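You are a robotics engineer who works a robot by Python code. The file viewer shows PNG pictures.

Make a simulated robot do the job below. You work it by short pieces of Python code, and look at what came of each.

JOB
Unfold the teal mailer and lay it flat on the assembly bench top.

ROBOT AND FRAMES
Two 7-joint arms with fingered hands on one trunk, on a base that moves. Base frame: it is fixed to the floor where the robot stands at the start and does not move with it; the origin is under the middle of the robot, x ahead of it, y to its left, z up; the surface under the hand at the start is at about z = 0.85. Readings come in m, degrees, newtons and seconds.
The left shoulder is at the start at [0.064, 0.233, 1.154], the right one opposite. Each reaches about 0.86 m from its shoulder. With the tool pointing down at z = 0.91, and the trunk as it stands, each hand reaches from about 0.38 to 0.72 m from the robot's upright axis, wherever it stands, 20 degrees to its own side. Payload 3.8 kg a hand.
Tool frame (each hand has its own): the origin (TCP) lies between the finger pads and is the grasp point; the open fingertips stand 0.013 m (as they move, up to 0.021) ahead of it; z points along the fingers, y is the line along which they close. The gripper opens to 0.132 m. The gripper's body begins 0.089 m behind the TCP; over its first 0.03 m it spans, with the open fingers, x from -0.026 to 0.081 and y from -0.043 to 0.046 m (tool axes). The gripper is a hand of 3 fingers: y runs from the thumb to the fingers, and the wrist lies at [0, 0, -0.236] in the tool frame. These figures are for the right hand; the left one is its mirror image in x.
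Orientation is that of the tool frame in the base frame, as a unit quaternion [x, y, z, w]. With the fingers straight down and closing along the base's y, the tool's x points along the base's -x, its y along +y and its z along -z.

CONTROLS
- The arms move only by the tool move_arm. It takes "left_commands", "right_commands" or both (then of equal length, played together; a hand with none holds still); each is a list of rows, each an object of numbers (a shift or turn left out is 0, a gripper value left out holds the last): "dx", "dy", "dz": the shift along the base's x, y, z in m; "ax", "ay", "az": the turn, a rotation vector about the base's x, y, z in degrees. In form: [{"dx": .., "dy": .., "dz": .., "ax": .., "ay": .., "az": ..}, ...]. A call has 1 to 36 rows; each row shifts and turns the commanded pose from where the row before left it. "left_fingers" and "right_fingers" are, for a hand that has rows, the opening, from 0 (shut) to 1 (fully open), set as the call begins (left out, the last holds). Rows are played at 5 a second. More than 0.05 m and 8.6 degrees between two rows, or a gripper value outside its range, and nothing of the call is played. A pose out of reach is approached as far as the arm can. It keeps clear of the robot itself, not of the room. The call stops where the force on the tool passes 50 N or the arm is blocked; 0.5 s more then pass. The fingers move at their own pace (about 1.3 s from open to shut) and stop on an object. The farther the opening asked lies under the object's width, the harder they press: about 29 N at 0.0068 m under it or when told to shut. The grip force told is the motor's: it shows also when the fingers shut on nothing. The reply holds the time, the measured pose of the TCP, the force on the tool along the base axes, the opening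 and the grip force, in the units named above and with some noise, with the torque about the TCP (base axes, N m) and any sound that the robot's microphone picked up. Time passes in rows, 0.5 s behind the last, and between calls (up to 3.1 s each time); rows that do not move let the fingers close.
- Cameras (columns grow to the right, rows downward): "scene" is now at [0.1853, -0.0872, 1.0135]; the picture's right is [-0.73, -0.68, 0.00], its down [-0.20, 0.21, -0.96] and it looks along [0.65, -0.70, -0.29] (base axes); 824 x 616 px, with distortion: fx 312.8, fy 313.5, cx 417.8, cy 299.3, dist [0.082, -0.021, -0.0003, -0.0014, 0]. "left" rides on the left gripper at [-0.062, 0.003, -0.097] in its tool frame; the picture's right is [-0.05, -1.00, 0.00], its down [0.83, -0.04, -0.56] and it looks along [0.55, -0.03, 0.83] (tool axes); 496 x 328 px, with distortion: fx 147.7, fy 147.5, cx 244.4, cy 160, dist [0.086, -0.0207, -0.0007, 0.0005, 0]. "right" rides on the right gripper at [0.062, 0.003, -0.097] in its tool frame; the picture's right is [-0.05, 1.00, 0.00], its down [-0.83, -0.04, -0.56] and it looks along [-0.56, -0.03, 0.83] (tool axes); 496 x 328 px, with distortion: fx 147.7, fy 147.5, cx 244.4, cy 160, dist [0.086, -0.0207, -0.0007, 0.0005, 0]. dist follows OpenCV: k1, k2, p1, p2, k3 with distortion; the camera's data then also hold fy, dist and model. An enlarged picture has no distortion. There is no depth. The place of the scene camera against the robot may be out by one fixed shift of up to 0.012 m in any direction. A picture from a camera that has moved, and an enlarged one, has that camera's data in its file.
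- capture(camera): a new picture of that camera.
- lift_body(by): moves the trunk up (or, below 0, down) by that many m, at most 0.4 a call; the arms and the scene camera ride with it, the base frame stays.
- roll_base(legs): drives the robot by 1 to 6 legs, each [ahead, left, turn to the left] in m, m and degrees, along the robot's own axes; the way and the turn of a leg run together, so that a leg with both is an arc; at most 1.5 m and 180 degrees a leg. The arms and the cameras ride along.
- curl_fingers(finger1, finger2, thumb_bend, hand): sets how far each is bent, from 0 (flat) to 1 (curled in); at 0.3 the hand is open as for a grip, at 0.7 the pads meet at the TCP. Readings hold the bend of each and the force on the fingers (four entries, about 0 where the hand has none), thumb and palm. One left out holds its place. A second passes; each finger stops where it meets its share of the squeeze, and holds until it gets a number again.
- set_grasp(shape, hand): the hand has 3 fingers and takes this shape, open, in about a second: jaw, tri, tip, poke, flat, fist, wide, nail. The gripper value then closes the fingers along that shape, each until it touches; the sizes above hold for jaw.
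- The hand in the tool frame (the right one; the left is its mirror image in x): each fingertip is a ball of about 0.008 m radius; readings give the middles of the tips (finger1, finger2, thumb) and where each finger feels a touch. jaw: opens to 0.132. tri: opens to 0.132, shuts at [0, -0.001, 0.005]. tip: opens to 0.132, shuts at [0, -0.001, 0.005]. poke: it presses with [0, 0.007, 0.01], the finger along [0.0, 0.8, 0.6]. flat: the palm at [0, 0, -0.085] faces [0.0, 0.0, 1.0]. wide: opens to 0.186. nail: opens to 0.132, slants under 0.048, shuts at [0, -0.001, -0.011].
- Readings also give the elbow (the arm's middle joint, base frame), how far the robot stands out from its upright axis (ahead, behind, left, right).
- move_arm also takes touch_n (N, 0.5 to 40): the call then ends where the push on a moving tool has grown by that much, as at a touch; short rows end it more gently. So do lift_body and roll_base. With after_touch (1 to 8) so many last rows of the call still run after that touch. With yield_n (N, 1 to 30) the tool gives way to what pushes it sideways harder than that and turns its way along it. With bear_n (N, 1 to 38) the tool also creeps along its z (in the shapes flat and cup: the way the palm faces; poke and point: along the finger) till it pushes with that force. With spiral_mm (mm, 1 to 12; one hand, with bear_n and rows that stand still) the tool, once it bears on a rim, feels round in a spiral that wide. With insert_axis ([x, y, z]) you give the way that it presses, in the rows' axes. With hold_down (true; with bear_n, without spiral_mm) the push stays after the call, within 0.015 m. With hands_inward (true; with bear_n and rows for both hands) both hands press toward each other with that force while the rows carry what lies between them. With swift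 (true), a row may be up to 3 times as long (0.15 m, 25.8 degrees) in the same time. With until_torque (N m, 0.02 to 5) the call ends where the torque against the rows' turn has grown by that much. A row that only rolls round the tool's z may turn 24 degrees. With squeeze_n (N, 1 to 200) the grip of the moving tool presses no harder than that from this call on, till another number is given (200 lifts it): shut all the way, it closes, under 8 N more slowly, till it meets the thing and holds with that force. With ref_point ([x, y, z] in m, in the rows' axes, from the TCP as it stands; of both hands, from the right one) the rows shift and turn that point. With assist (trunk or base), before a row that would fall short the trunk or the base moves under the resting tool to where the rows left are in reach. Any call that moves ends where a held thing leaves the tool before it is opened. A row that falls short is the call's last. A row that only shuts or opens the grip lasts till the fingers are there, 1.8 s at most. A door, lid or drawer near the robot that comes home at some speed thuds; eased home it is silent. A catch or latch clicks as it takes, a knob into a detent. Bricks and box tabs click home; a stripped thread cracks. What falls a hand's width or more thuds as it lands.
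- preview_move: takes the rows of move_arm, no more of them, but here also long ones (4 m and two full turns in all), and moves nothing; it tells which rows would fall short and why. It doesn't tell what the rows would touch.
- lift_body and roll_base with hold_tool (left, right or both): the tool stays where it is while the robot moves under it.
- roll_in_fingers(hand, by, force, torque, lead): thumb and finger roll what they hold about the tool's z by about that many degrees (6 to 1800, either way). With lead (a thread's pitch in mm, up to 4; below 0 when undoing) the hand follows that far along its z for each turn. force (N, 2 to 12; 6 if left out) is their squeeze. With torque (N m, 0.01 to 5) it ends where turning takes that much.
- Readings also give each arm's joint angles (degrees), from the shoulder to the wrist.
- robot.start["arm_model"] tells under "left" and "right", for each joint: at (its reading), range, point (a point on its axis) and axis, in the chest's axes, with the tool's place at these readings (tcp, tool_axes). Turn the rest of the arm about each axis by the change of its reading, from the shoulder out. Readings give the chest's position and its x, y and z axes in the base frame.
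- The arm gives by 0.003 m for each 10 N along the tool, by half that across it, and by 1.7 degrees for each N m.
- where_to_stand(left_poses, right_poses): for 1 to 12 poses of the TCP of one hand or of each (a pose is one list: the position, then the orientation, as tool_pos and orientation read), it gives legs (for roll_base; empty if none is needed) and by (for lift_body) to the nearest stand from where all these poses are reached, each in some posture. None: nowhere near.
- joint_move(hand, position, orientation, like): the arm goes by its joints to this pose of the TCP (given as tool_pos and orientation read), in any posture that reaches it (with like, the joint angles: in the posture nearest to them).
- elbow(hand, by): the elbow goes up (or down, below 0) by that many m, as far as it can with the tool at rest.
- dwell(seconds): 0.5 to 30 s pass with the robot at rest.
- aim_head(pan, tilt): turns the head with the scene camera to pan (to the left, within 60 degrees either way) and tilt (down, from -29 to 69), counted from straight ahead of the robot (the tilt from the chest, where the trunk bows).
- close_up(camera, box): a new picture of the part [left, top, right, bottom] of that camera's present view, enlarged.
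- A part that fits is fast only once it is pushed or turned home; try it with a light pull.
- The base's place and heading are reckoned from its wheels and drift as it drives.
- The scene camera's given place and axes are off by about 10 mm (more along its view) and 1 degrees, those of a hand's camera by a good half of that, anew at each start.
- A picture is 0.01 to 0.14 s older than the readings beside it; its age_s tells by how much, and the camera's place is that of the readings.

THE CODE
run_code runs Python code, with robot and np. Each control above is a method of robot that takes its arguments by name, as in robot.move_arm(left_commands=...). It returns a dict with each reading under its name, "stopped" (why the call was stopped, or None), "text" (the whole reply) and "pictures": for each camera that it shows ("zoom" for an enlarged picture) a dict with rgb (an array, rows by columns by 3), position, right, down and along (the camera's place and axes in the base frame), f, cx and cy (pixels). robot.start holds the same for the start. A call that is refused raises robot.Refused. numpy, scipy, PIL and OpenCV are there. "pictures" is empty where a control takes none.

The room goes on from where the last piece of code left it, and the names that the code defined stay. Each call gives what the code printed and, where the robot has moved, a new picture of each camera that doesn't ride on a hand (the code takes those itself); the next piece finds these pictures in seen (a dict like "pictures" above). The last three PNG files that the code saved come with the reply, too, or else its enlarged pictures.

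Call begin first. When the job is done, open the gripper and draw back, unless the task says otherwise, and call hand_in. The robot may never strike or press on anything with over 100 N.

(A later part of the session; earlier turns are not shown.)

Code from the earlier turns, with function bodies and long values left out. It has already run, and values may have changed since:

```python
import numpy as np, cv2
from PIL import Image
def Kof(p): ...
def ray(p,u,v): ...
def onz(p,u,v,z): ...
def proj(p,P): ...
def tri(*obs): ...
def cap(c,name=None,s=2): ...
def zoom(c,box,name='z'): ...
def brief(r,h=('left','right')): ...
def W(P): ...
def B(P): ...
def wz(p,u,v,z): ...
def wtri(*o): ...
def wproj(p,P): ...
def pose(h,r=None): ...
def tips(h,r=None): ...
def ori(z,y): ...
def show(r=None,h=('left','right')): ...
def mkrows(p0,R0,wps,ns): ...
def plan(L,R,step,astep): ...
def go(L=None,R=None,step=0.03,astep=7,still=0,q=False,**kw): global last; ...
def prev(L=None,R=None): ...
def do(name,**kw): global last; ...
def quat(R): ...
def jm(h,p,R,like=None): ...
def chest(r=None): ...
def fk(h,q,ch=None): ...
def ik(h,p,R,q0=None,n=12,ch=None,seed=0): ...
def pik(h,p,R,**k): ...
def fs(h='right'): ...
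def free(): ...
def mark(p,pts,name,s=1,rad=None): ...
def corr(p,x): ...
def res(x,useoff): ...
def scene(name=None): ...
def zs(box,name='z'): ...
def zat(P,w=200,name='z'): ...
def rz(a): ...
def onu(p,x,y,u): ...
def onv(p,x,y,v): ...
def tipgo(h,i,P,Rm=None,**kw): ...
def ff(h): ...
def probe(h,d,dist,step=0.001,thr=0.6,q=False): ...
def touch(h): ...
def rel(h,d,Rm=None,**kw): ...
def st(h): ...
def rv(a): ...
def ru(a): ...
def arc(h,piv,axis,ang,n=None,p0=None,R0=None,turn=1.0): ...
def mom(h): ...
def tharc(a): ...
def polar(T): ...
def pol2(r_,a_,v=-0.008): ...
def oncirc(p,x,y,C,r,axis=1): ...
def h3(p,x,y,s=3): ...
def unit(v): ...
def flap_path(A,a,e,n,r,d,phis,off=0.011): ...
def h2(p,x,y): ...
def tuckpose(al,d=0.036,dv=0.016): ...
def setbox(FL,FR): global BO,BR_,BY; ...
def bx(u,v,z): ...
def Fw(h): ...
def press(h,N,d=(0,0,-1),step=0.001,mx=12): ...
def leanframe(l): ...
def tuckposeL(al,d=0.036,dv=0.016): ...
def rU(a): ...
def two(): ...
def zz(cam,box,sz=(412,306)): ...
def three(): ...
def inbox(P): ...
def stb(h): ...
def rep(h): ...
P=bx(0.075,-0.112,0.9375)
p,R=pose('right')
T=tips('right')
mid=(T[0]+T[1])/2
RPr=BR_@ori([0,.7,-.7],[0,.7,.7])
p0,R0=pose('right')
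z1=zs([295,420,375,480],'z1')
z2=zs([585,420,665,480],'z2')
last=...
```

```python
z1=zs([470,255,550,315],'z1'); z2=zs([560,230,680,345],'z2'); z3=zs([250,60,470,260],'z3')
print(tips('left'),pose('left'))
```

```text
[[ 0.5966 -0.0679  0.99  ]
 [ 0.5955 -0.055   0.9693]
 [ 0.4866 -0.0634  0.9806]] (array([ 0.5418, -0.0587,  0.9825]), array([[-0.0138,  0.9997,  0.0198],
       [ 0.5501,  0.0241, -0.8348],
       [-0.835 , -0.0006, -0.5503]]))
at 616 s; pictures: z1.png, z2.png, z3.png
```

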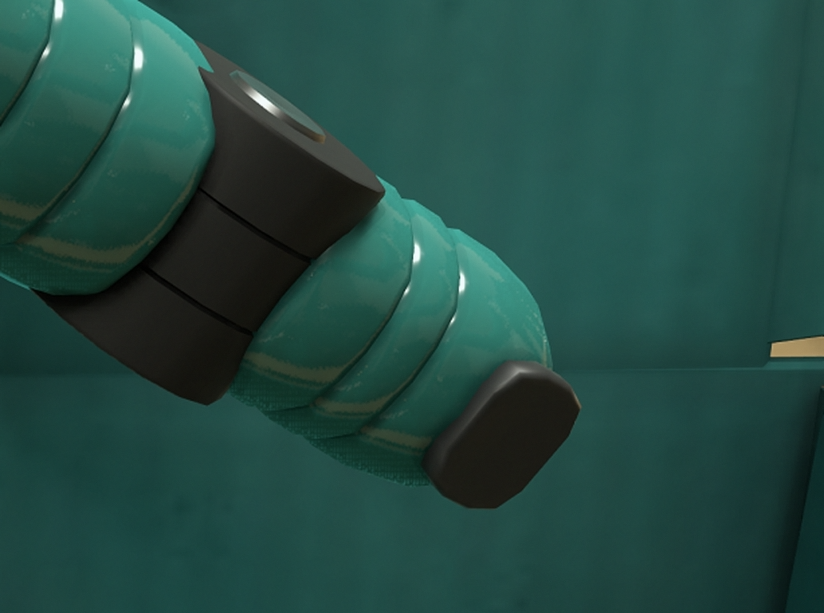

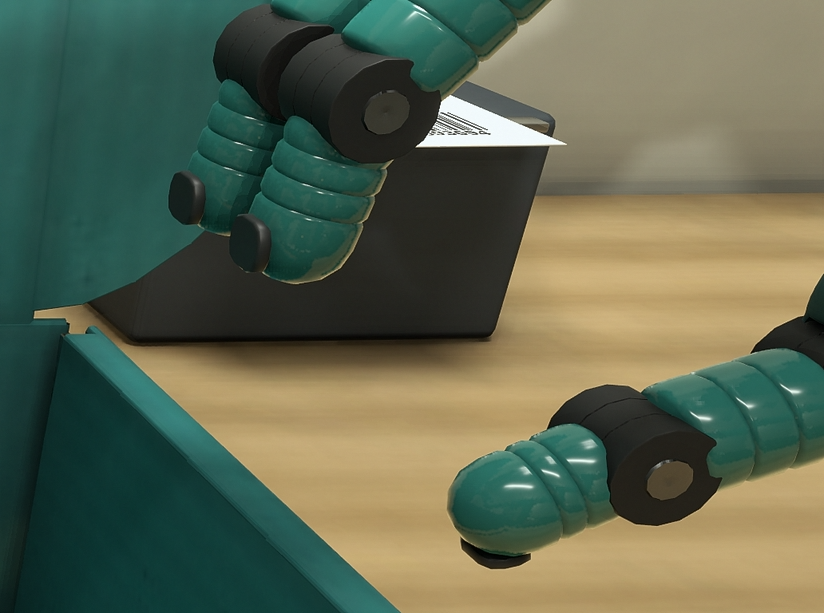

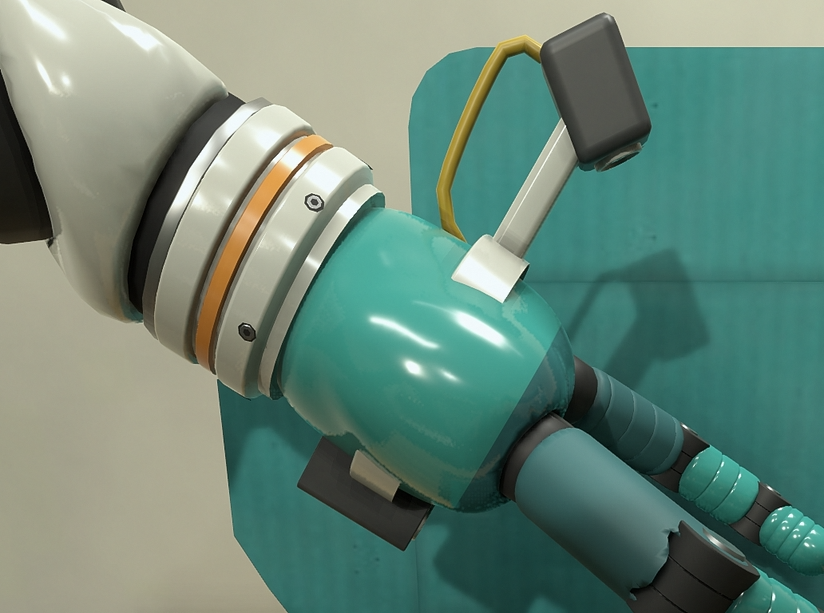

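```python
do('set_grasp',shape='jaw',hand='left')
last=robot.move_arm(left_commands=[dict(dx=0.)]*3,left_fingers=0.75)
def RLt(a): # left hand pointing to -v, tilt a from vertical, y=+u
    a=np.radians(a); return BR_@ori([0,-np.sin(a),-np.cos(a)],[1,0,0])
prev([(bx(0.075,0.04,0.985),RLt(20)),(bx(0.075,0.04,0.917),RLt(20))],None)
go(L=[(bx(0.075,0.04,0.985),RLt(20)),(bx(0.075,0.04,0.917),RLt(20))],still=1,q=True); rep('left')
c1=zs([610,345,670,390],'z1'); c2=zs([295,350,355,395],'z2')
```

```text
every row is in reach
left fingertips at the last pose, as now bent (base frame): [[0.433, -0.49, 0.917], [0.442, -0.47, 0.909], [0.333, -0.433, 0.914]]
left tips [[0.1302, 0.0279, 0.9163], [0.13, 0.0511, 0.9084], [0.0161, 0.0398, 0.9126]] ff [0.  0.1 0. ] F [0.2 0.6 0.1] touch None  []
   bend [0.4, 0.4, 0.41] rel touch None
at 622 s; pictures: scene, z1.png, z2.png
```

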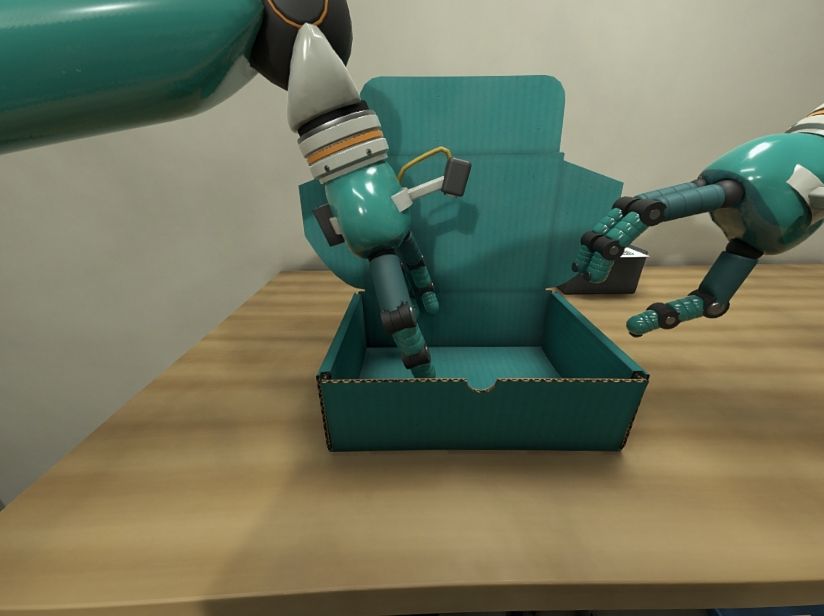

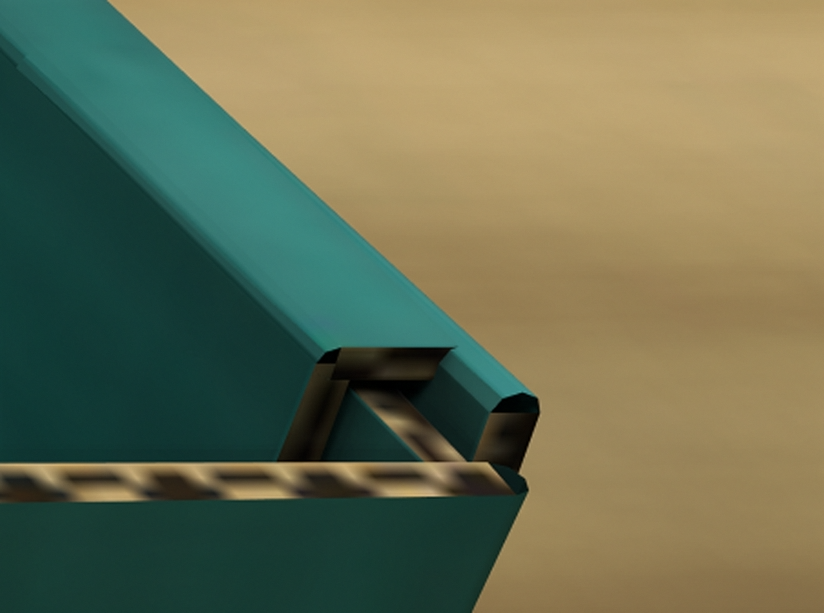

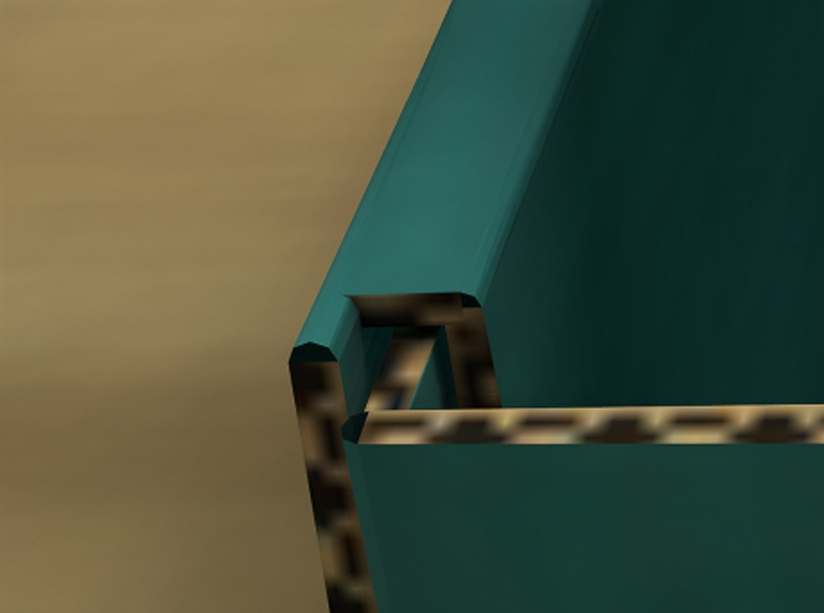

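```python
def raw(box): return robot.close_up(camera='scene',box=box)['pictures']['zoom']['rgb']
def strips():
    a=raw([610,345,670,390])[200:600,200:620]; b=raw([295,350,355,395])[150:550,200:620]
    return np.hstack([b,a])
ims=[strips()]
rel('left',[0,0,-0.004],q=True)
for b_ in (0.32,0.28,0.25,0.22,0.19):
    do('curl_fingers',hand='left',finger1=b_,finger2=b_,thumb_bend=b_); rep('left')
    ims.append(strips())
    if ff('left')[2]>22: break
Image.fromarray(np.vstack([ims[0],ims[-2],ims[-1]])).save('st.png')
```

```text
left tips [[0.1449, 0.0291, 0.9135], [0.1445, 0.0505, 0.9048], [0.006, 0.0393, 0.9086]] ff [0.6 2.5 3.9] F [0.2 0.2 0.2] touch [[0.1528, 0.0301, 0.9126], [0.1517, 0.0519, 0.9034], [-0.0025, 0.0401, 0.908]]  []
   bend [0.33, 0.33, 0.32] rel touch [[7.9, 1.0, -0.9], [7.2, 1.4, -1.4], [-8.5, 0.8, -0.6]]
left tips [[0.144, 0.0297, 0.914], [0.1429, 0.0511, 0.9036], [0.005, 0.0399, 0.9082]] ff [ 9.1 10.9 19.9] F [ 0.1 -0.   1.3] touch [[0.1512, 0.0322, 0.9123], [0.1513, 0.0522, 0.9035], [-0.0047, 0.041, 0.9078]]  []
   bend [0.33, 0.33, 0.32] rel touch [[7.2, 2.5, -1.7], [8.4, 1.1, -0.1], [-9.7, 1.1, -0.4]]
left tips [[0.1538, 0.029, 0.9161], [0.1523, 0.0515, 0.9065], [0.0152, 0.0382, 0.9042]] ff [4.1 4.1 7.6] F [-0.1  0.2  2.2] touch [[0.1605, 0.0319, 0.9106], [0.1611, 0.0528, 0.8998], [0.0063, 0.0383, 0.9034]]  []
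   bend [0.24, 0.25, 0.31] rel touch [[6.7, 2.9, -5.5], [8.8, 1.3, -6.7], [-8.9, 0.1, -0.8]]
left tips [[0.1517, 0.0296, 0.9157], [0.1502, 0.0505, 0.9042], [0.0131, 0.0381, 0.9041]] ff [ 8.1 13.  21.3] F [ 0.  -0.   1.1] touch [[0.1602, 0.0313, 0.9146], [0.1582, 0.0529, 0.898], [0.0038, 0.0395, 0.9042]]  []
   bend [0.26, 0.27, 0.31] rel touch [[8.5, 1.6, -1.1], [8.0, 2.4, -6.2], [-9.3, 1.4, 0.1]]
left tips [[0.152, 0.0296, 0.9161], [0.1496, 0.0505, 0.903], [0.0129, 0.0396, 0.9064]] ff [11.9 13.7 25.1] F [-0.1 -0.1  0.4] touch [[0.1595, 0.0318, 0.9158], [0.1586, 0.0528, 0.8986], [0.0022, 0.0453, 0.9249]]  []
   bend [0.26, 0.27, 0.33] rel touch [[7.5, 2.2, -0.3], [9.0, 2.3, -4.4], [-10.6, 5.7, 18.5]]
at 628 s; pictures: scene, st.png
```

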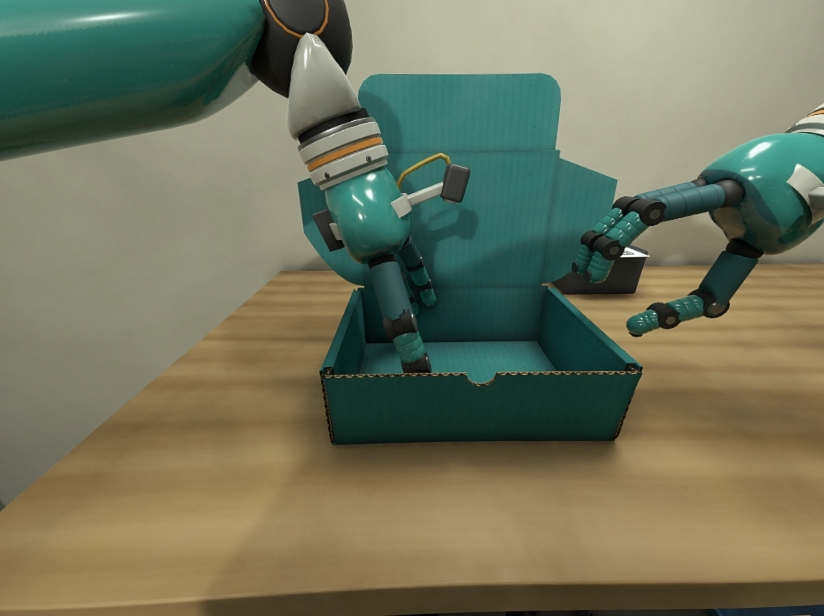

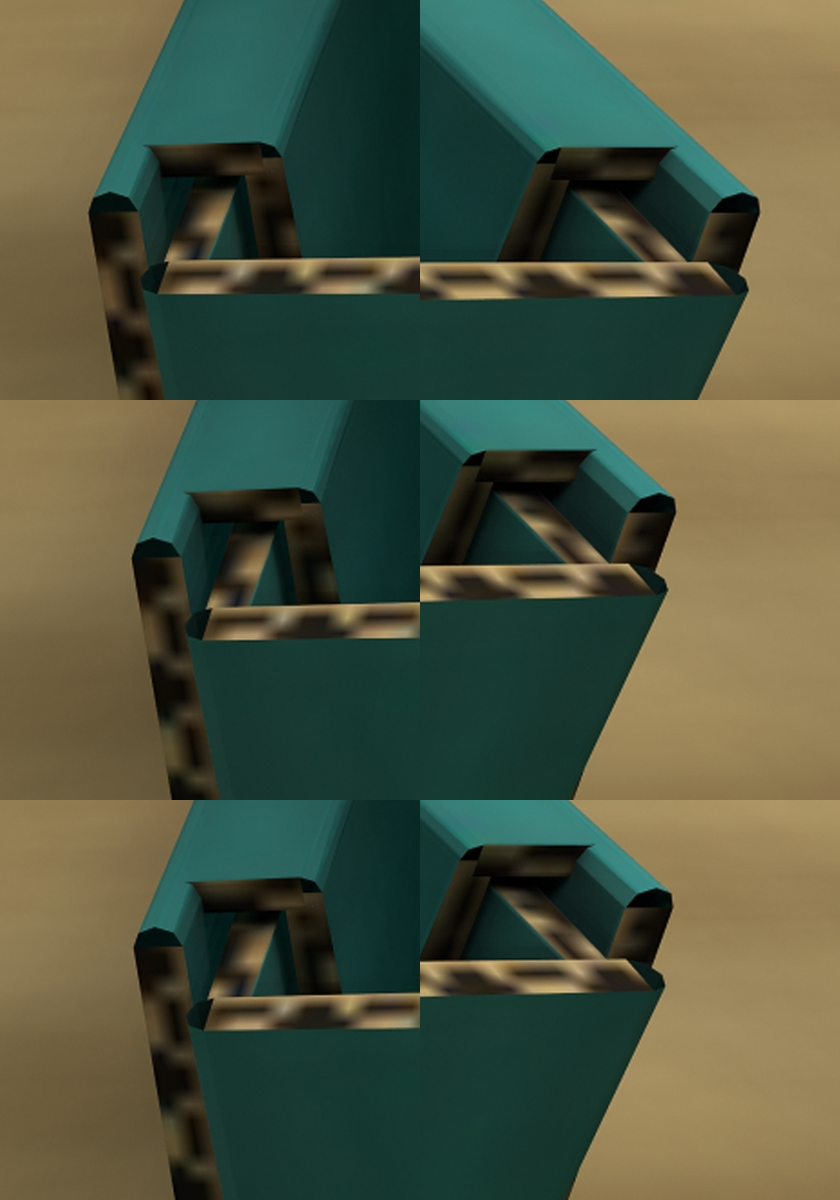

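```python
do('curl_fingers',hand='left',finger1=0.3,finger2=0.3,thumb_bend=0.3)
do('curl_fingers',hand='left',finger1=0.42,finger2=0.46,thumb_bend=0.42); rep('left')
z1=zs([295,410,375,470],'z1'); z2=zs([575,410,655,470],'z2')
```

```text
left tips [[0.1436, 0.0286, 0.913], [0.1422, 0.0491, 0.902], [0.0092, 0.0405, 0.911]] ff [0.6 5.7 6.8] F [1.  0.2 2. ] touch [[0.1511, 0.0288, 0.9118], [0.1492, 0.0517, 0.8953], [-0.0051, 0.0474, 0.9301]]  []
   bend [0.33, 0.33, 0.36] rel touch [[7.5, 0.2, -1.2], [7.0, 2.6, -6.7], [-14.3, 6.9, 19.1]]
at 630 s; pictures: scene, z1.png, z2.png
```

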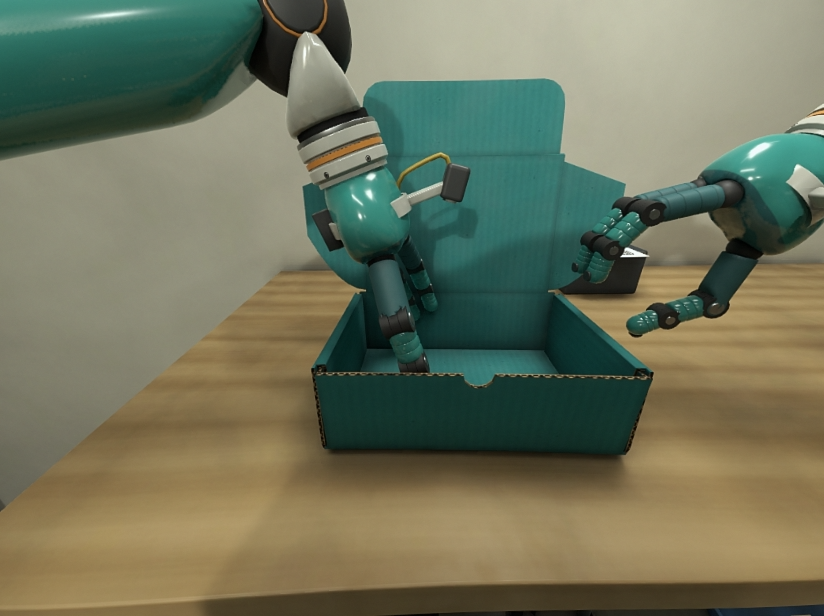

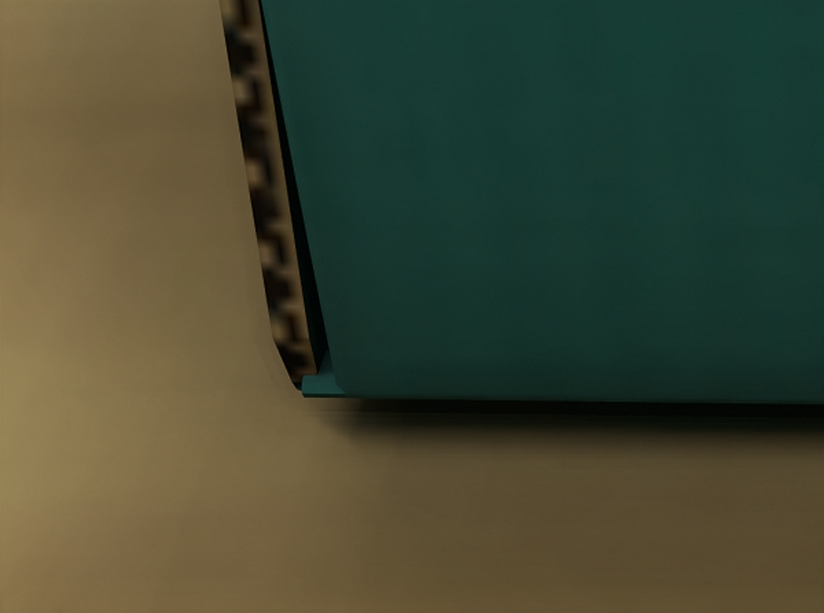

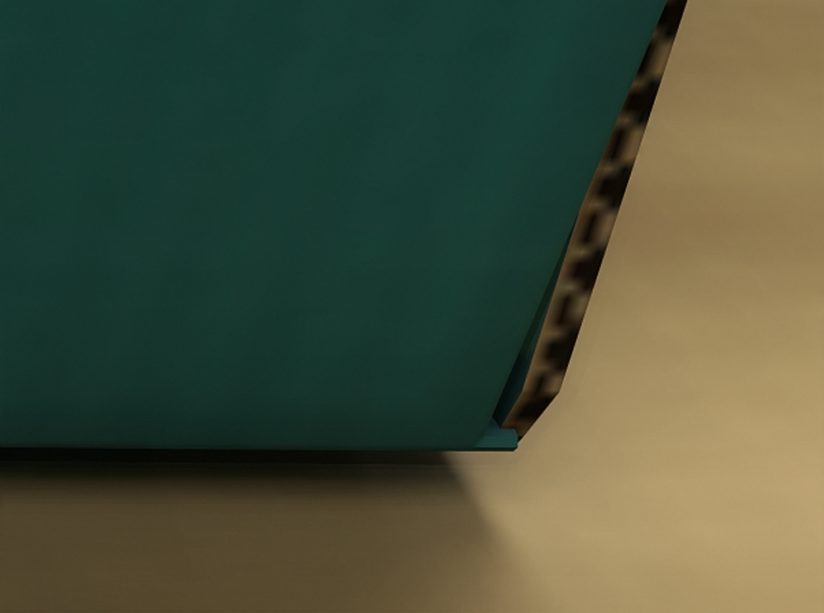

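```python
last=robot.move_arm(left_commands=[dict(dx=0.)]*4,left_fingers=0.72); rep('left')
z1=zs([295,415,375,475],'z1'); z2=zs([575,415,655,475],'z2')
```

```text
left tips [[0.1212, 0.0273, 0.9123], [0.122, 0.0509, 0.9041], [0.0252, 0.0389, 0.9082]] ff [0.1 0.  0. ] F [ 0.  -0.   0.4] touch None  []
   bend [0.46, 0.46, 0.41] rel touch None
at 632 s; pictures: scene, z1.png, z2.png
```

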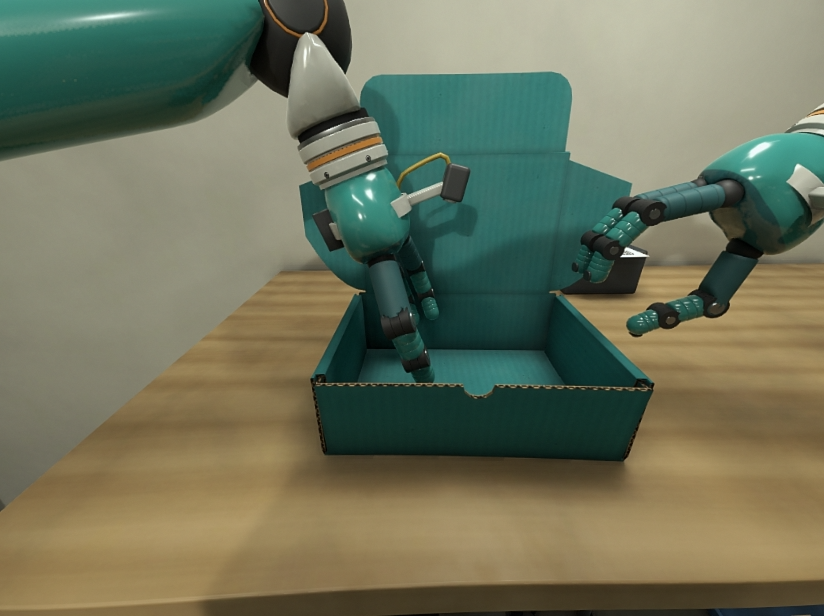

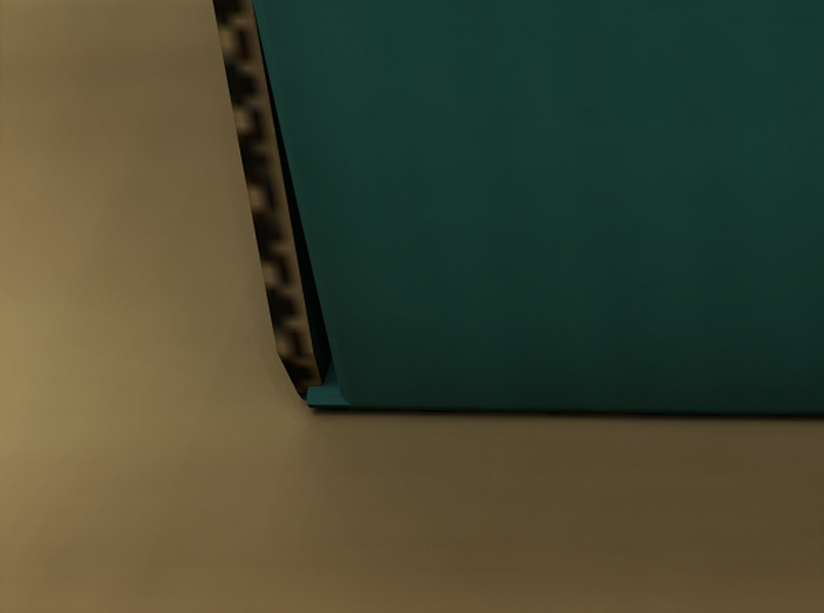

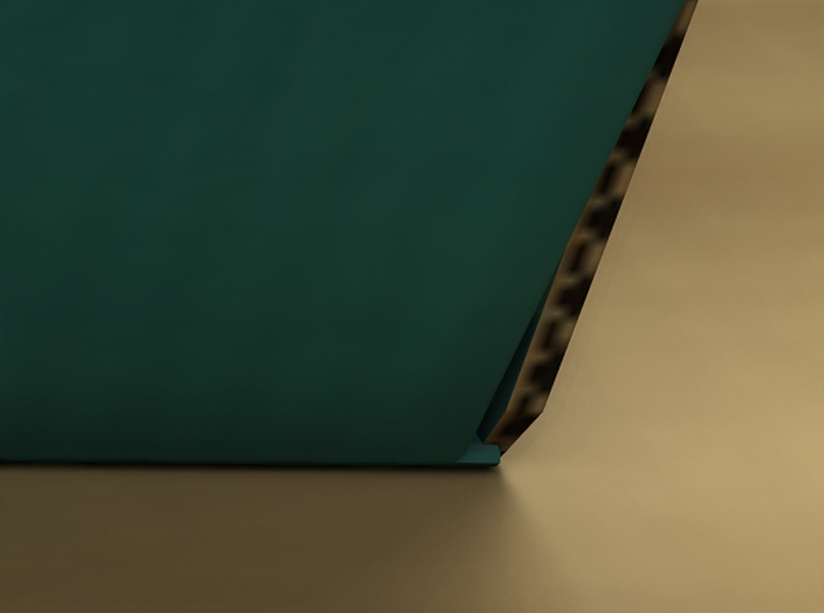

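```python
setbox(wz(z1,304,410,.85),wz(z2,502,467,.85))
def RLt(a,yaw=0):
    a=np.radians(a); return BR_@rz(yaw)@ori([0,-np.sin(a),-np.cos(a)],[1,0,0])
path=[(bx(0.075,-0.04,0.915),RLt(45,2)),(bx(0.075,-0.075,0.89),RLt(60,2)),(bx(0.075,-0.082,0.884),RLt(64,2))]
prev(path+[(bx(0.075,-0.095,0.883),RLt(70,2))],None)
go(L=path,still=1,q=True,touch_n=4); rep('left'); print(last['left_joint angles'],last['left_elbow'])
```

```text
box [ 0.4572 -0.0377  0.85  ] -1.1 0.2316
every row is in reach
left fingertips at the last pose, as now bent (base frame): [[0.365, -0.604, 0.892], [0.369, -0.597, 0.87], [0.279, -0.561, 0.881]]
left tips [[0.1315, -0.089, 0.8915], [0.1316, -0.0784, 0.8698], [0.0192, -0.0876, 0.8812]] ff [0.  0.  0.1] F [ 0.7 -0.  -0.8] touch None  []
   bend [0.41, 0.41, 0.42] rel touch None
[47.5, 20.4, -38.7, 83.8, 87.6, -54.5, 36.6] [0.3074, -0.0915, 0.9569]
at 637 s; pictures: scene
```

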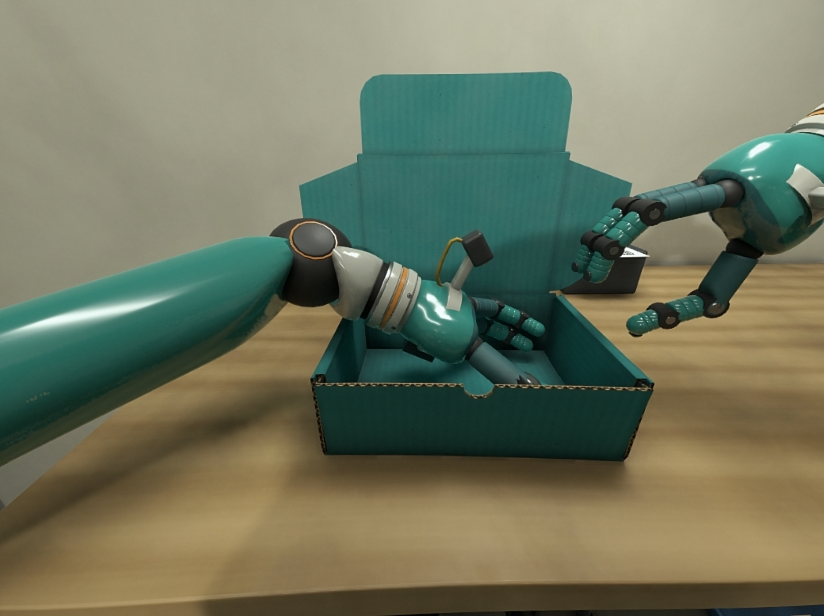

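```python
RPr=BR_@ori([0,.7,-.7],[0,.7,.7])
last=robot.move_arm(right_commands=[dict(dx=0.)]*4,right_fingers=0.24); print(last['right_fingertips'])
def midgo(h,P,Rm):
    t=np.array(last[h+'_fingertips']); return (np.array(P)-Rm@((t[0]+t[1])/2),Rm)
go(R=[midgo('right',bx(0.075,-0.095,0.975),RPr)],still=1,q=True); stb('right')
go(R=[midgo('right',bx(0.075,-0.095,0.922),RPr)],still=1,q=True,touch_n=3); stb('right')
z=zs([440,200,740,425],'z1')
```

```text
[[0.0119, 0.0238, 0.0047], [-0.0121, 0.0233, 0.0052], [0.0, -0.0244, 0.0046]]
right tips [[0.064, -0.0945, 0.9748], [0.088, -0.0944, 0.9742], [0.076, -0.1287, 0.9409]] ff [0. 0. 0.] F [ 0.7  0.9 -0.1] touch None  []
right tips [[0.0639, -0.0955, 0.9236], [0.0879, -0.0955, 0.923], [0.0759, -0.1298, 0.8897]] ff [0.  0.  0.1] F [-0.4 -1.1  0.2] touch None  []
at 643 s; pictures: scene, z1.png
```

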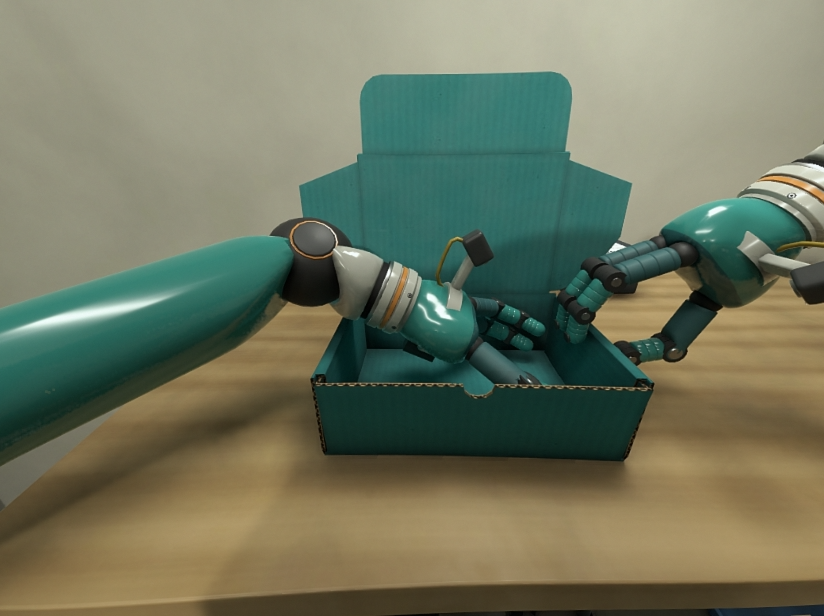

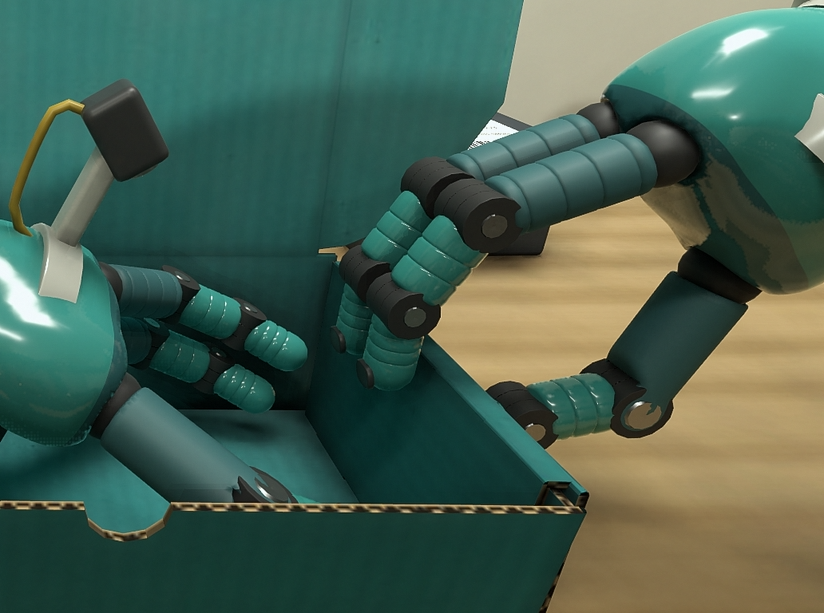

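```python
last=robot.move_arm(right_commands=[dict(dx=0.)]*4,right_fingers=0.19); stb('right')
do('curl_fingers',hand='left',finger1=0.385,finger2=0.47,thumb_bend=0.385)
go(L=(bx(0.075,-0.088,0.884),RLt(68,2)),still=1,q=True,touch_n=4); rep('left'); stb('right')
z=zs([270,250,430,370],'z1')
```

```text
right tips [[0.0634, -0.098, 0.9206], [0.0885, -0.0974, 0.9208], [0.076, -0.1279, 0.8922]] ff [0.  0.  0.1] F [ 0.1 -0.1  0. ] touch None  []
left tips [[0.135, -0.0953, 0.8938], [0.1214, -0.0876, 0.8721], [0.0138, -0.0955, 0.8832]] ff [0. 0. 0.] F [-0.4  0.   0.3] touch None  []
   bend [0.38, 0.47, 0.39] rel touch None
right tips [[0.0632, -0.098, 0.9209], [0.0883, -0.0974, 0.9212], [0.0758, -0.1279, 0.8926]] ff [0. 0. 0.] F [-0.3  0.2  0.3] touch None  []
at 646 s; pictures: scene, z1.png
```

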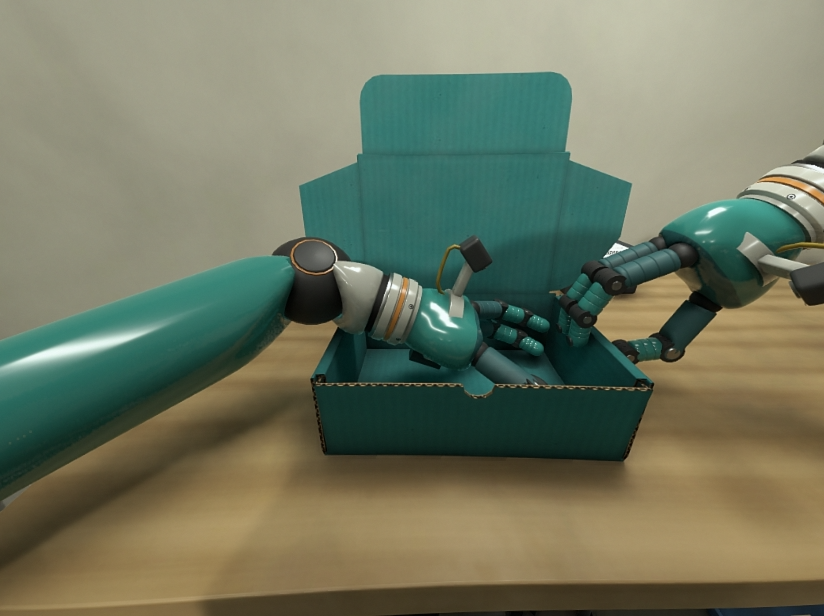

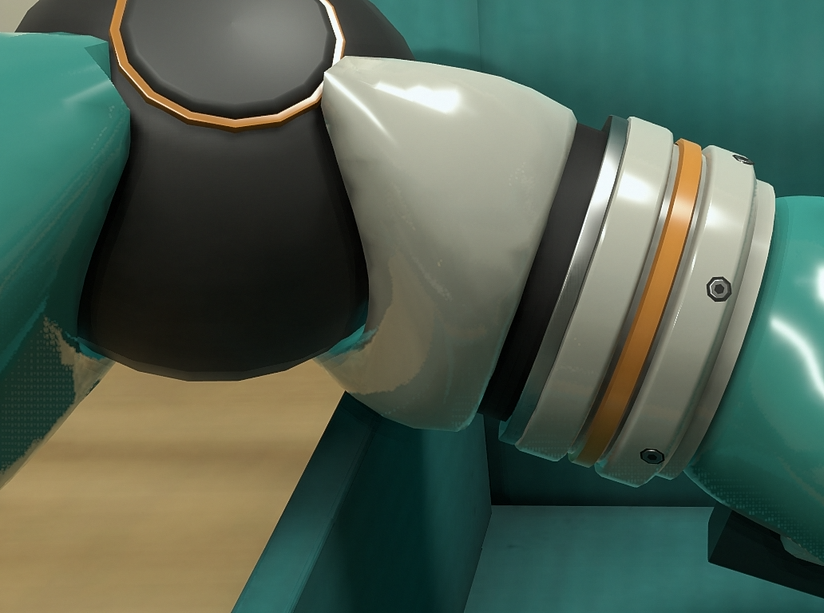

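```python
do('curl_fingers',hand='left',finger1=0.335,thumb_bend=0.335); rep('left')
p0,R0=pose('left')
for i in range(1,10):
    go(L=(p0-BR_[:,1]*0.001*i,R0),still=1,q=True); rep('left')
    if (Fw('left')@BR_)[1]>5: break
stb('right')
a=zoom('left',[120,100,220,180],'za'); b=zoom('left',[290,115,390,195],'zb')
```

```text
left tips [[0.1407, -0.0962, 0.8931], [0.1221, -0.0854, 0.8721], [0.0054, -0.0946, 0.8823]] ff [9.1 0.  9.8] F [0.3 1.  0.6] touch [[0.1474, -0.0932, 0.8893], None, [-0.0037, -0.093, 0.8787]]  []
   bend [0.36, 0.47, 0.33] rel touch [[6.7, 3.0, -3.8], None, [-9.1, 1.5, -3.6]]
left tips [[0.1451, -0.0955, 0.8942], [0.1192, -0.0881, 0.8721], [0.0092, -0.0965, 0.883]] ff [7.6 0.1 7.8] F [ 0.3  0.6 -0.8] touch [[0.1512, -0.0922, 0.89], None, [0.0003, -0.095, 0.8777]]  []
   bend [0.32, 0.47, 0.36] rel touch [[6.0, 3.3, -4.2], None, [-8.9, 1.4, -5.3]]
left tips [[0.1385, -0.0974, 0.8946], [0.1224, -0.0868, 0.8733], [0.0045, -0.0952, 0.8834]] ff [3.5 0.  4.7] F [ 0.2 -0.5  0.9] touch [[0.1472, -0.0777, 0.901], None, [-0.0045, -0.0929, 0.8795]]  []
   bend [0.37, 0.47, 0.34] rel touch [[8.7, 19.7, 6.4], None, [-8.9, 2.3, -3.9]]
left tips [[0.1453, -0.097, 0.8937], [0.1233, -0.0893, 0.8713], [0.0102, -0.1, 0.8808]] ff [11.8  0.   8.5] F [-2.9  0.3  1.1] touch [[0.1539, -0.0945, 0.8892], None, [0.0021, -0.0964, 0.876]]  []
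   bend [0.34, 0.47, 0.34] rel touch [[8.6, 2.5, -4.5], None, [-8.1, 3.6, -4.8]]
left tips [[0.1392, -0.0993, 0.8935], [0.1218, -0.0889, 0.8723], [0.0049, -0.0977, 0.8825]] ff [8.4 0.  9.5] F [0.6 1.2 0.6] touch [[0.1485, -0.0974, 0.8886], None, [-0.0025, -0.0957, 0.8772]]  []
   bend [0.36, 0.47, 0.33] rel touch [[9.2, 1.9, -4.9], None, [-7.4, 2.0, -5.3]]
left tips [[0.1418, -0.1011, 0.8945], [0.1229, -0.0911, 0.8731], [0.0074, -0.1002, 0.8836]] ff [9.1 0.1 9.2] F [ 0.2  1.7 -0.1] touch [[0.1508, -0.0978, 0.8895], None, [-0.0011, -0.0972, 0.8788]]  []
   bend [0.35, 0.47, 0.33] rel touch [[9.0, 3.3, -5.0], None, [-8.5, 3.1, -4.8]]
left tips [[0.1402, -0.1012, 0.8934], [0.1212, -0.0911, 0.8721], [0.0063, -0.1013, 0.8823]] ff [8.9 0.1 9.9] F [0.1 1.5 2.6] touch [[0.1487, -0.0987, 0.8896], None, [-0.0023, -0.0988, 0.8781]]  []
   bend [0.35, 0.47, 0.33] rel touch [[8.5, 2.5, -3.8], None, [-8.6, 2.5, -4.2]]
left tips [[0.1407, -0.1001, 0.8945], [0.1219, -0.0912, 0.8727], [0.0063, -0.1006, 0.8833]] ff [8.2 0.  5.5] F [-2.   2.1  0.5] touch [[0.1489, -0.098, 0.8898], None, [-0.002, -0.0988, 0.8793]]  []
   bend [0.35, 0.47, 0.36] rel touch [[8.2, 2.1, -4.7], None, [-8.3, 1.9, -4.0]]
left tips [[0.1449, -0.101, 0.8937], [0.1217, -0.093, 0.8716], [0.0096, -0.1016, 0.8816]] ff [9.9 0.  7.2] F [-2.8  2.7  2.7] touch [[0.1523, -0.0986, 0.8892], None, [0.0007, -0.0997, 0.8771]]  []
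   bend [0.33, 0.47, 0.36] rel touch [[7.4, 2.3, -4.5], None, [-9.0, 1.9, -4.5]]
left tips [[0.1461, -0.1025, 0.8934], [0.1228, -0.0946, 0.8713], [0.0108, -0.1036, 0.8813]] ff [9.9 0.  7.7] F [-3.3  4.8  1.1] touch [[0.1529, -0.0992, 0.8891], None, [0.0023, -0.1019, 0.877]]  []
   bend [0.33, 0.47, 0.36] rel touch [[6.8, 3.3, -4.3], None, [-8.5, 1.7, -4.3]]
right tips [[0.0634, -0.0979, 0.9207], [0.0885, -0.0972, 0.9211], [0.0758, -0.1278, 0.8917]] ff [0.1 0.  3.4] F [ 2.5 -3.2 -0.6] touch [None, None, [0.076, -0.1201, 0.892]]  []
at 654 s; pictures: scene, za.png, zb.png
```

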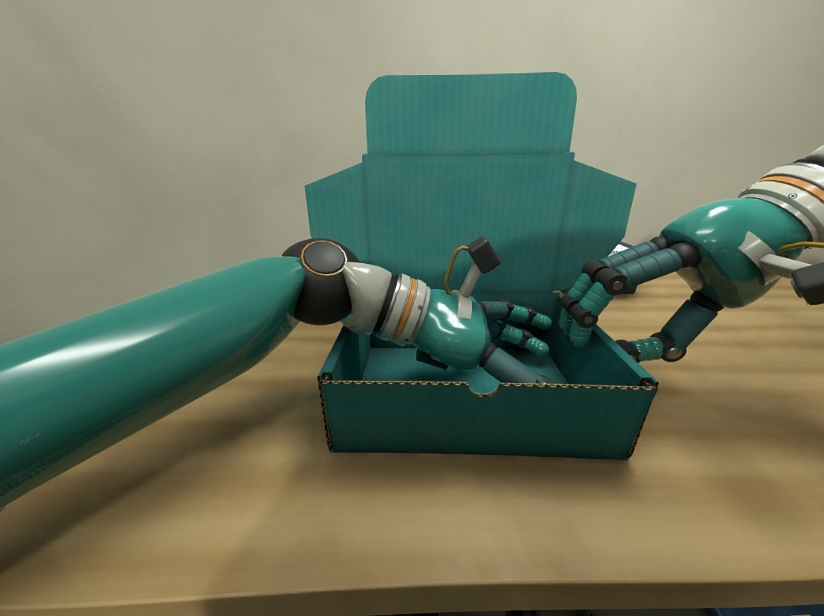

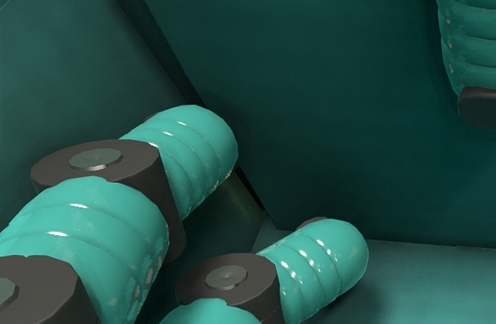

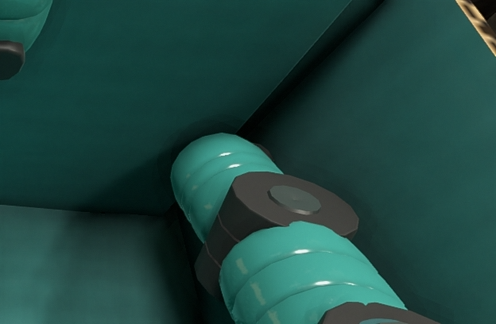

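```python
go(L=(p0-BR_[:,1]*0.012,R0),still=1,q=True); rep('left'); stb('right')
do('curl_fingers',hand='left',finger1=0.37,thumb_bend=0.37); rep('left')
do('curl_fingers',hand='left',finger1=0.41,thumb_bend=0.41); rep('left')
do('curl_fingers',hand='left',finger1=0.48,thumb_bend=0.48); rep('left'); stb('right')
a=zoom('left',[120,100,220,180],'za'); b=zoom('left',[290,115,390,195],'zb')
```

```text
left tips [[0.1452, -0.1035, 0.894], [0.1218, -0.0957, 0.8719], [0.0099, -0.105, 0.8819]] ff [10.3  0.   9.4] F [-1.4  7.3  2.7] touch [[0.1528, -0.1008, 0.8898], None, [0.0034, -0.1046, 0.8781]]  []
   bend [0.33, 0.47, 0.36] rel touch [[7.7, 2.7, -4.2], None, [-6.5, 0.5, -3.8]]
right tips [[0.0644, -0.0994, 0.922], [0.0895, -0.0988, 0.9223], [0.0767, -0.1293, 0.8929]] ff [0.  0.  5.3] F [ 1.7 -5.7  0.2] touch [None, None, [0.0764, -0.1227, 0.8937]]  []
left tips [[0.1401, -0.1046, 0.8968], [0.1215, -0.0967, 0.8739], [0.0132, -0.107, 0.8834]] ff [ 8.   0.  10.7] F [-0.2  4.3  0.8] touch [[0.1437, -0.1123, 0.8954], None, [0.0097, -0.1162, 0.8848]]  []
   bend [0.36, 0.47, 0.36] rel touch [[3.7, -7.7, -1.4], None, [-3.5, -9.1, 1.4]]
left tips [[0.1372, -0.1055, 0.893], [0.123, -0.0971, 0.8716], [0.0081, -0.1005, 0.8843]] ff [16.9  0.1 23.7] F [0.7 2.8 0. ] touch [[0.149, -0.0858, 0.9001], None, [-0.0036, -0.0499, 0.9041]]  []
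   bend [0.39, 0.47, 0.42] rel touch [[11.9, 19.7, 7.1], None, [-11.7, 50.6, 19.8]]
left tips [[0.14, -0.1055, 0.8947], [0.1213, -0.0979, 0.8723], [0.0111, -0.104, 0.8842]] ff [14.2  0.  17. ] F [-0.8  2.5  0.2] touch [[0.1443, -0.1133, 0.8939], None, [0.0053, -0.1137, 0.8852]]  []
   bend [0.36, 0.47, 0.41] rel touch [[4.3, -7.8, -0.8], None, [-5.7, -9.7, 1.0]]
right tips [[0.0642, -0.0998, 0.9206], [0.0893, -0.0992, 0.921], [0.0769, -0.1304, 0.8916]] ff [0.1 0.  2.7] F [ 0.6 -2.5 -0.1] touch [None, None, [0.0763, -0.1223, 0.8922]]  []
at 658 s; pictures: scene, za.png, zb.png
```

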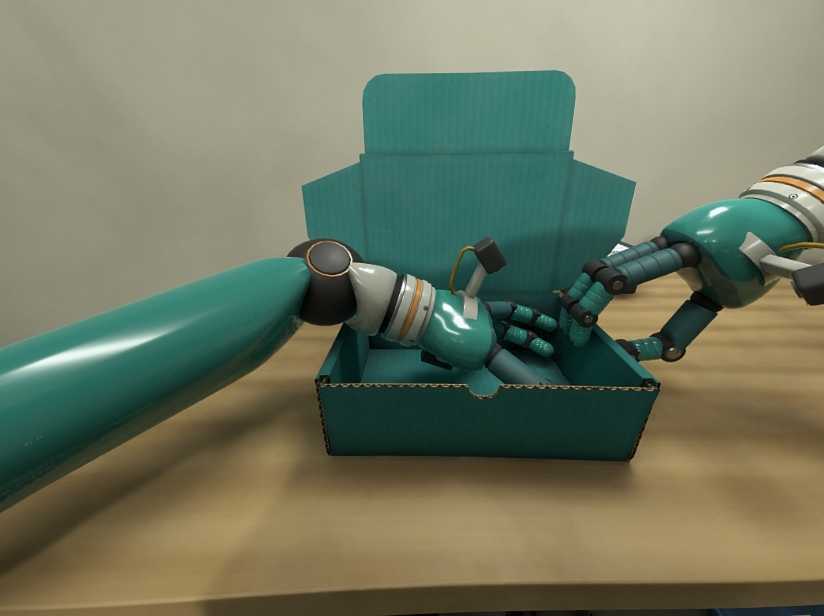

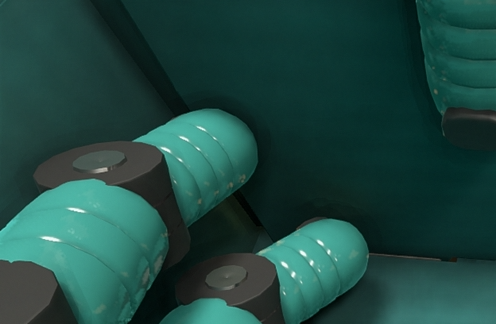

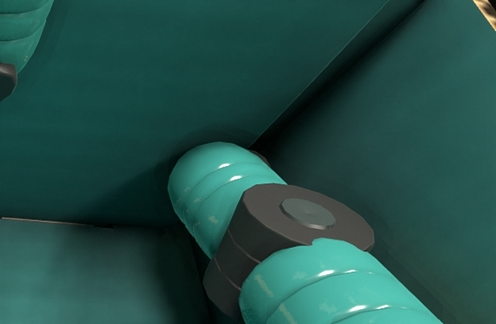

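```python
pL,RL0=pose('left'); pR,RR0=pose('right')
ax=-RL0[:,2]
for i in range(1,9):
    go(L=(pL+ax*0.003*i,RL0),R=(pR-BR_[:,1]*min(0.003*i,0.009),RR0),q=True); rep('left'); stb('right')
    if last['stopped'] or 'click' in last['text'] or ff('left')[[0,2]].min()<1: break
print([l for l in last['text'].split('\n') if 'sound' in l or 'click' in l or 'heard' in l])
pl=cap('left','l0',2)
```

```text
left tips [[0.1406, -0.103, 0.8937], [0.1217, -0.0958, 0.8719], [0.0119, -0.102, 0.883]] ff [13.7  0.1 18.3] F [ 0.6 -1.  -0.2] touch [[0.1435, -0.1103, 0.8955], None, [0.0058, -0.112, 0.8851]]  []
   bend [0.36, 0.47, 0.41] rel touch [[2.9, -7.4, 1.8], None, [-6.1, -10.1, 2.1]]
right tips [[0.063, -0.1006, 0.9203], [0.0881, -0.1, 0.9206], [0.0758, -0.13, 0.8916]] ff [0.  0.  0.1] F [ 0.  -0.8  0. ] touch None  []
left tips [[0.1409, -0.1003, 0.8967], [0.1221, -0.0931, 0.8748], [0.0132, -0.0991, 0.8861]] ff [13.5  0.1 18.8] F [ 0.7 -4.  -1.6] touch [[0.145, -0.1081, 0.8987], None, [0.007, -0.1094, 0.8866]]  []
   bend [0.35, 0.47, 0.41] rel touch [[4.1, -7.8, 2.0], None, [-6.3, -10.3, 0.5]]
right tips [[0.0643, -0.1017, 0.9222], [0.0887, -0.1024, 0.9222], [0.0771, -0.1344, 0.892]] ff [1.8 2.3 0.1] F [-0.5  3.6  0.8] touch [[0.0655, -0.109, 0.9241], [0.0887, -0.1079, 0.9236], None]  []
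left tips [[0.139, -0.0986, 0.8974], [0.1189, -0.0912, 0.8755], [0.0102, -0.0974, 0.888]] ff [13.5  0.  15.5] F [ 2.1 -8.3 -3. ] touch [[0.1437, -0.1073, 0.8978], None, [0.0051, -0.1077, 0.8895]]  []
   bend [0.35, 0.47, 0.41] rel touch [[4.6, -8.7, 0.4], None, [-5.0, -10.4, 1.5]]
right tips [[0.0635, -0.1029, 0.924], [0.0874, -0.1023, 0.9232], [0.0762, -0.1356, 0.8923]] ff [3.7 4.4 0.1] F [-1.7  7.1  2.5] touch [[0.064, -0.1085, 0.9256], [0.0875, -0.1082, 0.9249], None]  []
left tips [[0.116, -0.0982, 0.898], [0.1199, -0.0886, 0.8769], [0.0305, -0.096, 0.8881]] ff [0.1 0.1 0. ] F [-0.4 -0.8  0.1] touch None stopped in row 1 (left hand): the held thing left the tool; the commanded pose is now the measured one []
   bend [0.49, 0.47, 0.47] rel touch None
right tips [[0.0653, -0.1101, 0.921], [0.0892, -0.1095, 0.921], [0.0781, -0.1393, 0.8921]] ff [0.1 0.  0. ] F [0.6 0.3 0.3] touch None stopped in row 1 (left hand): the held thing left the tool; the commanded pose is now the measured one []
[]
at 661 s; pictures: scene, l0.png
```

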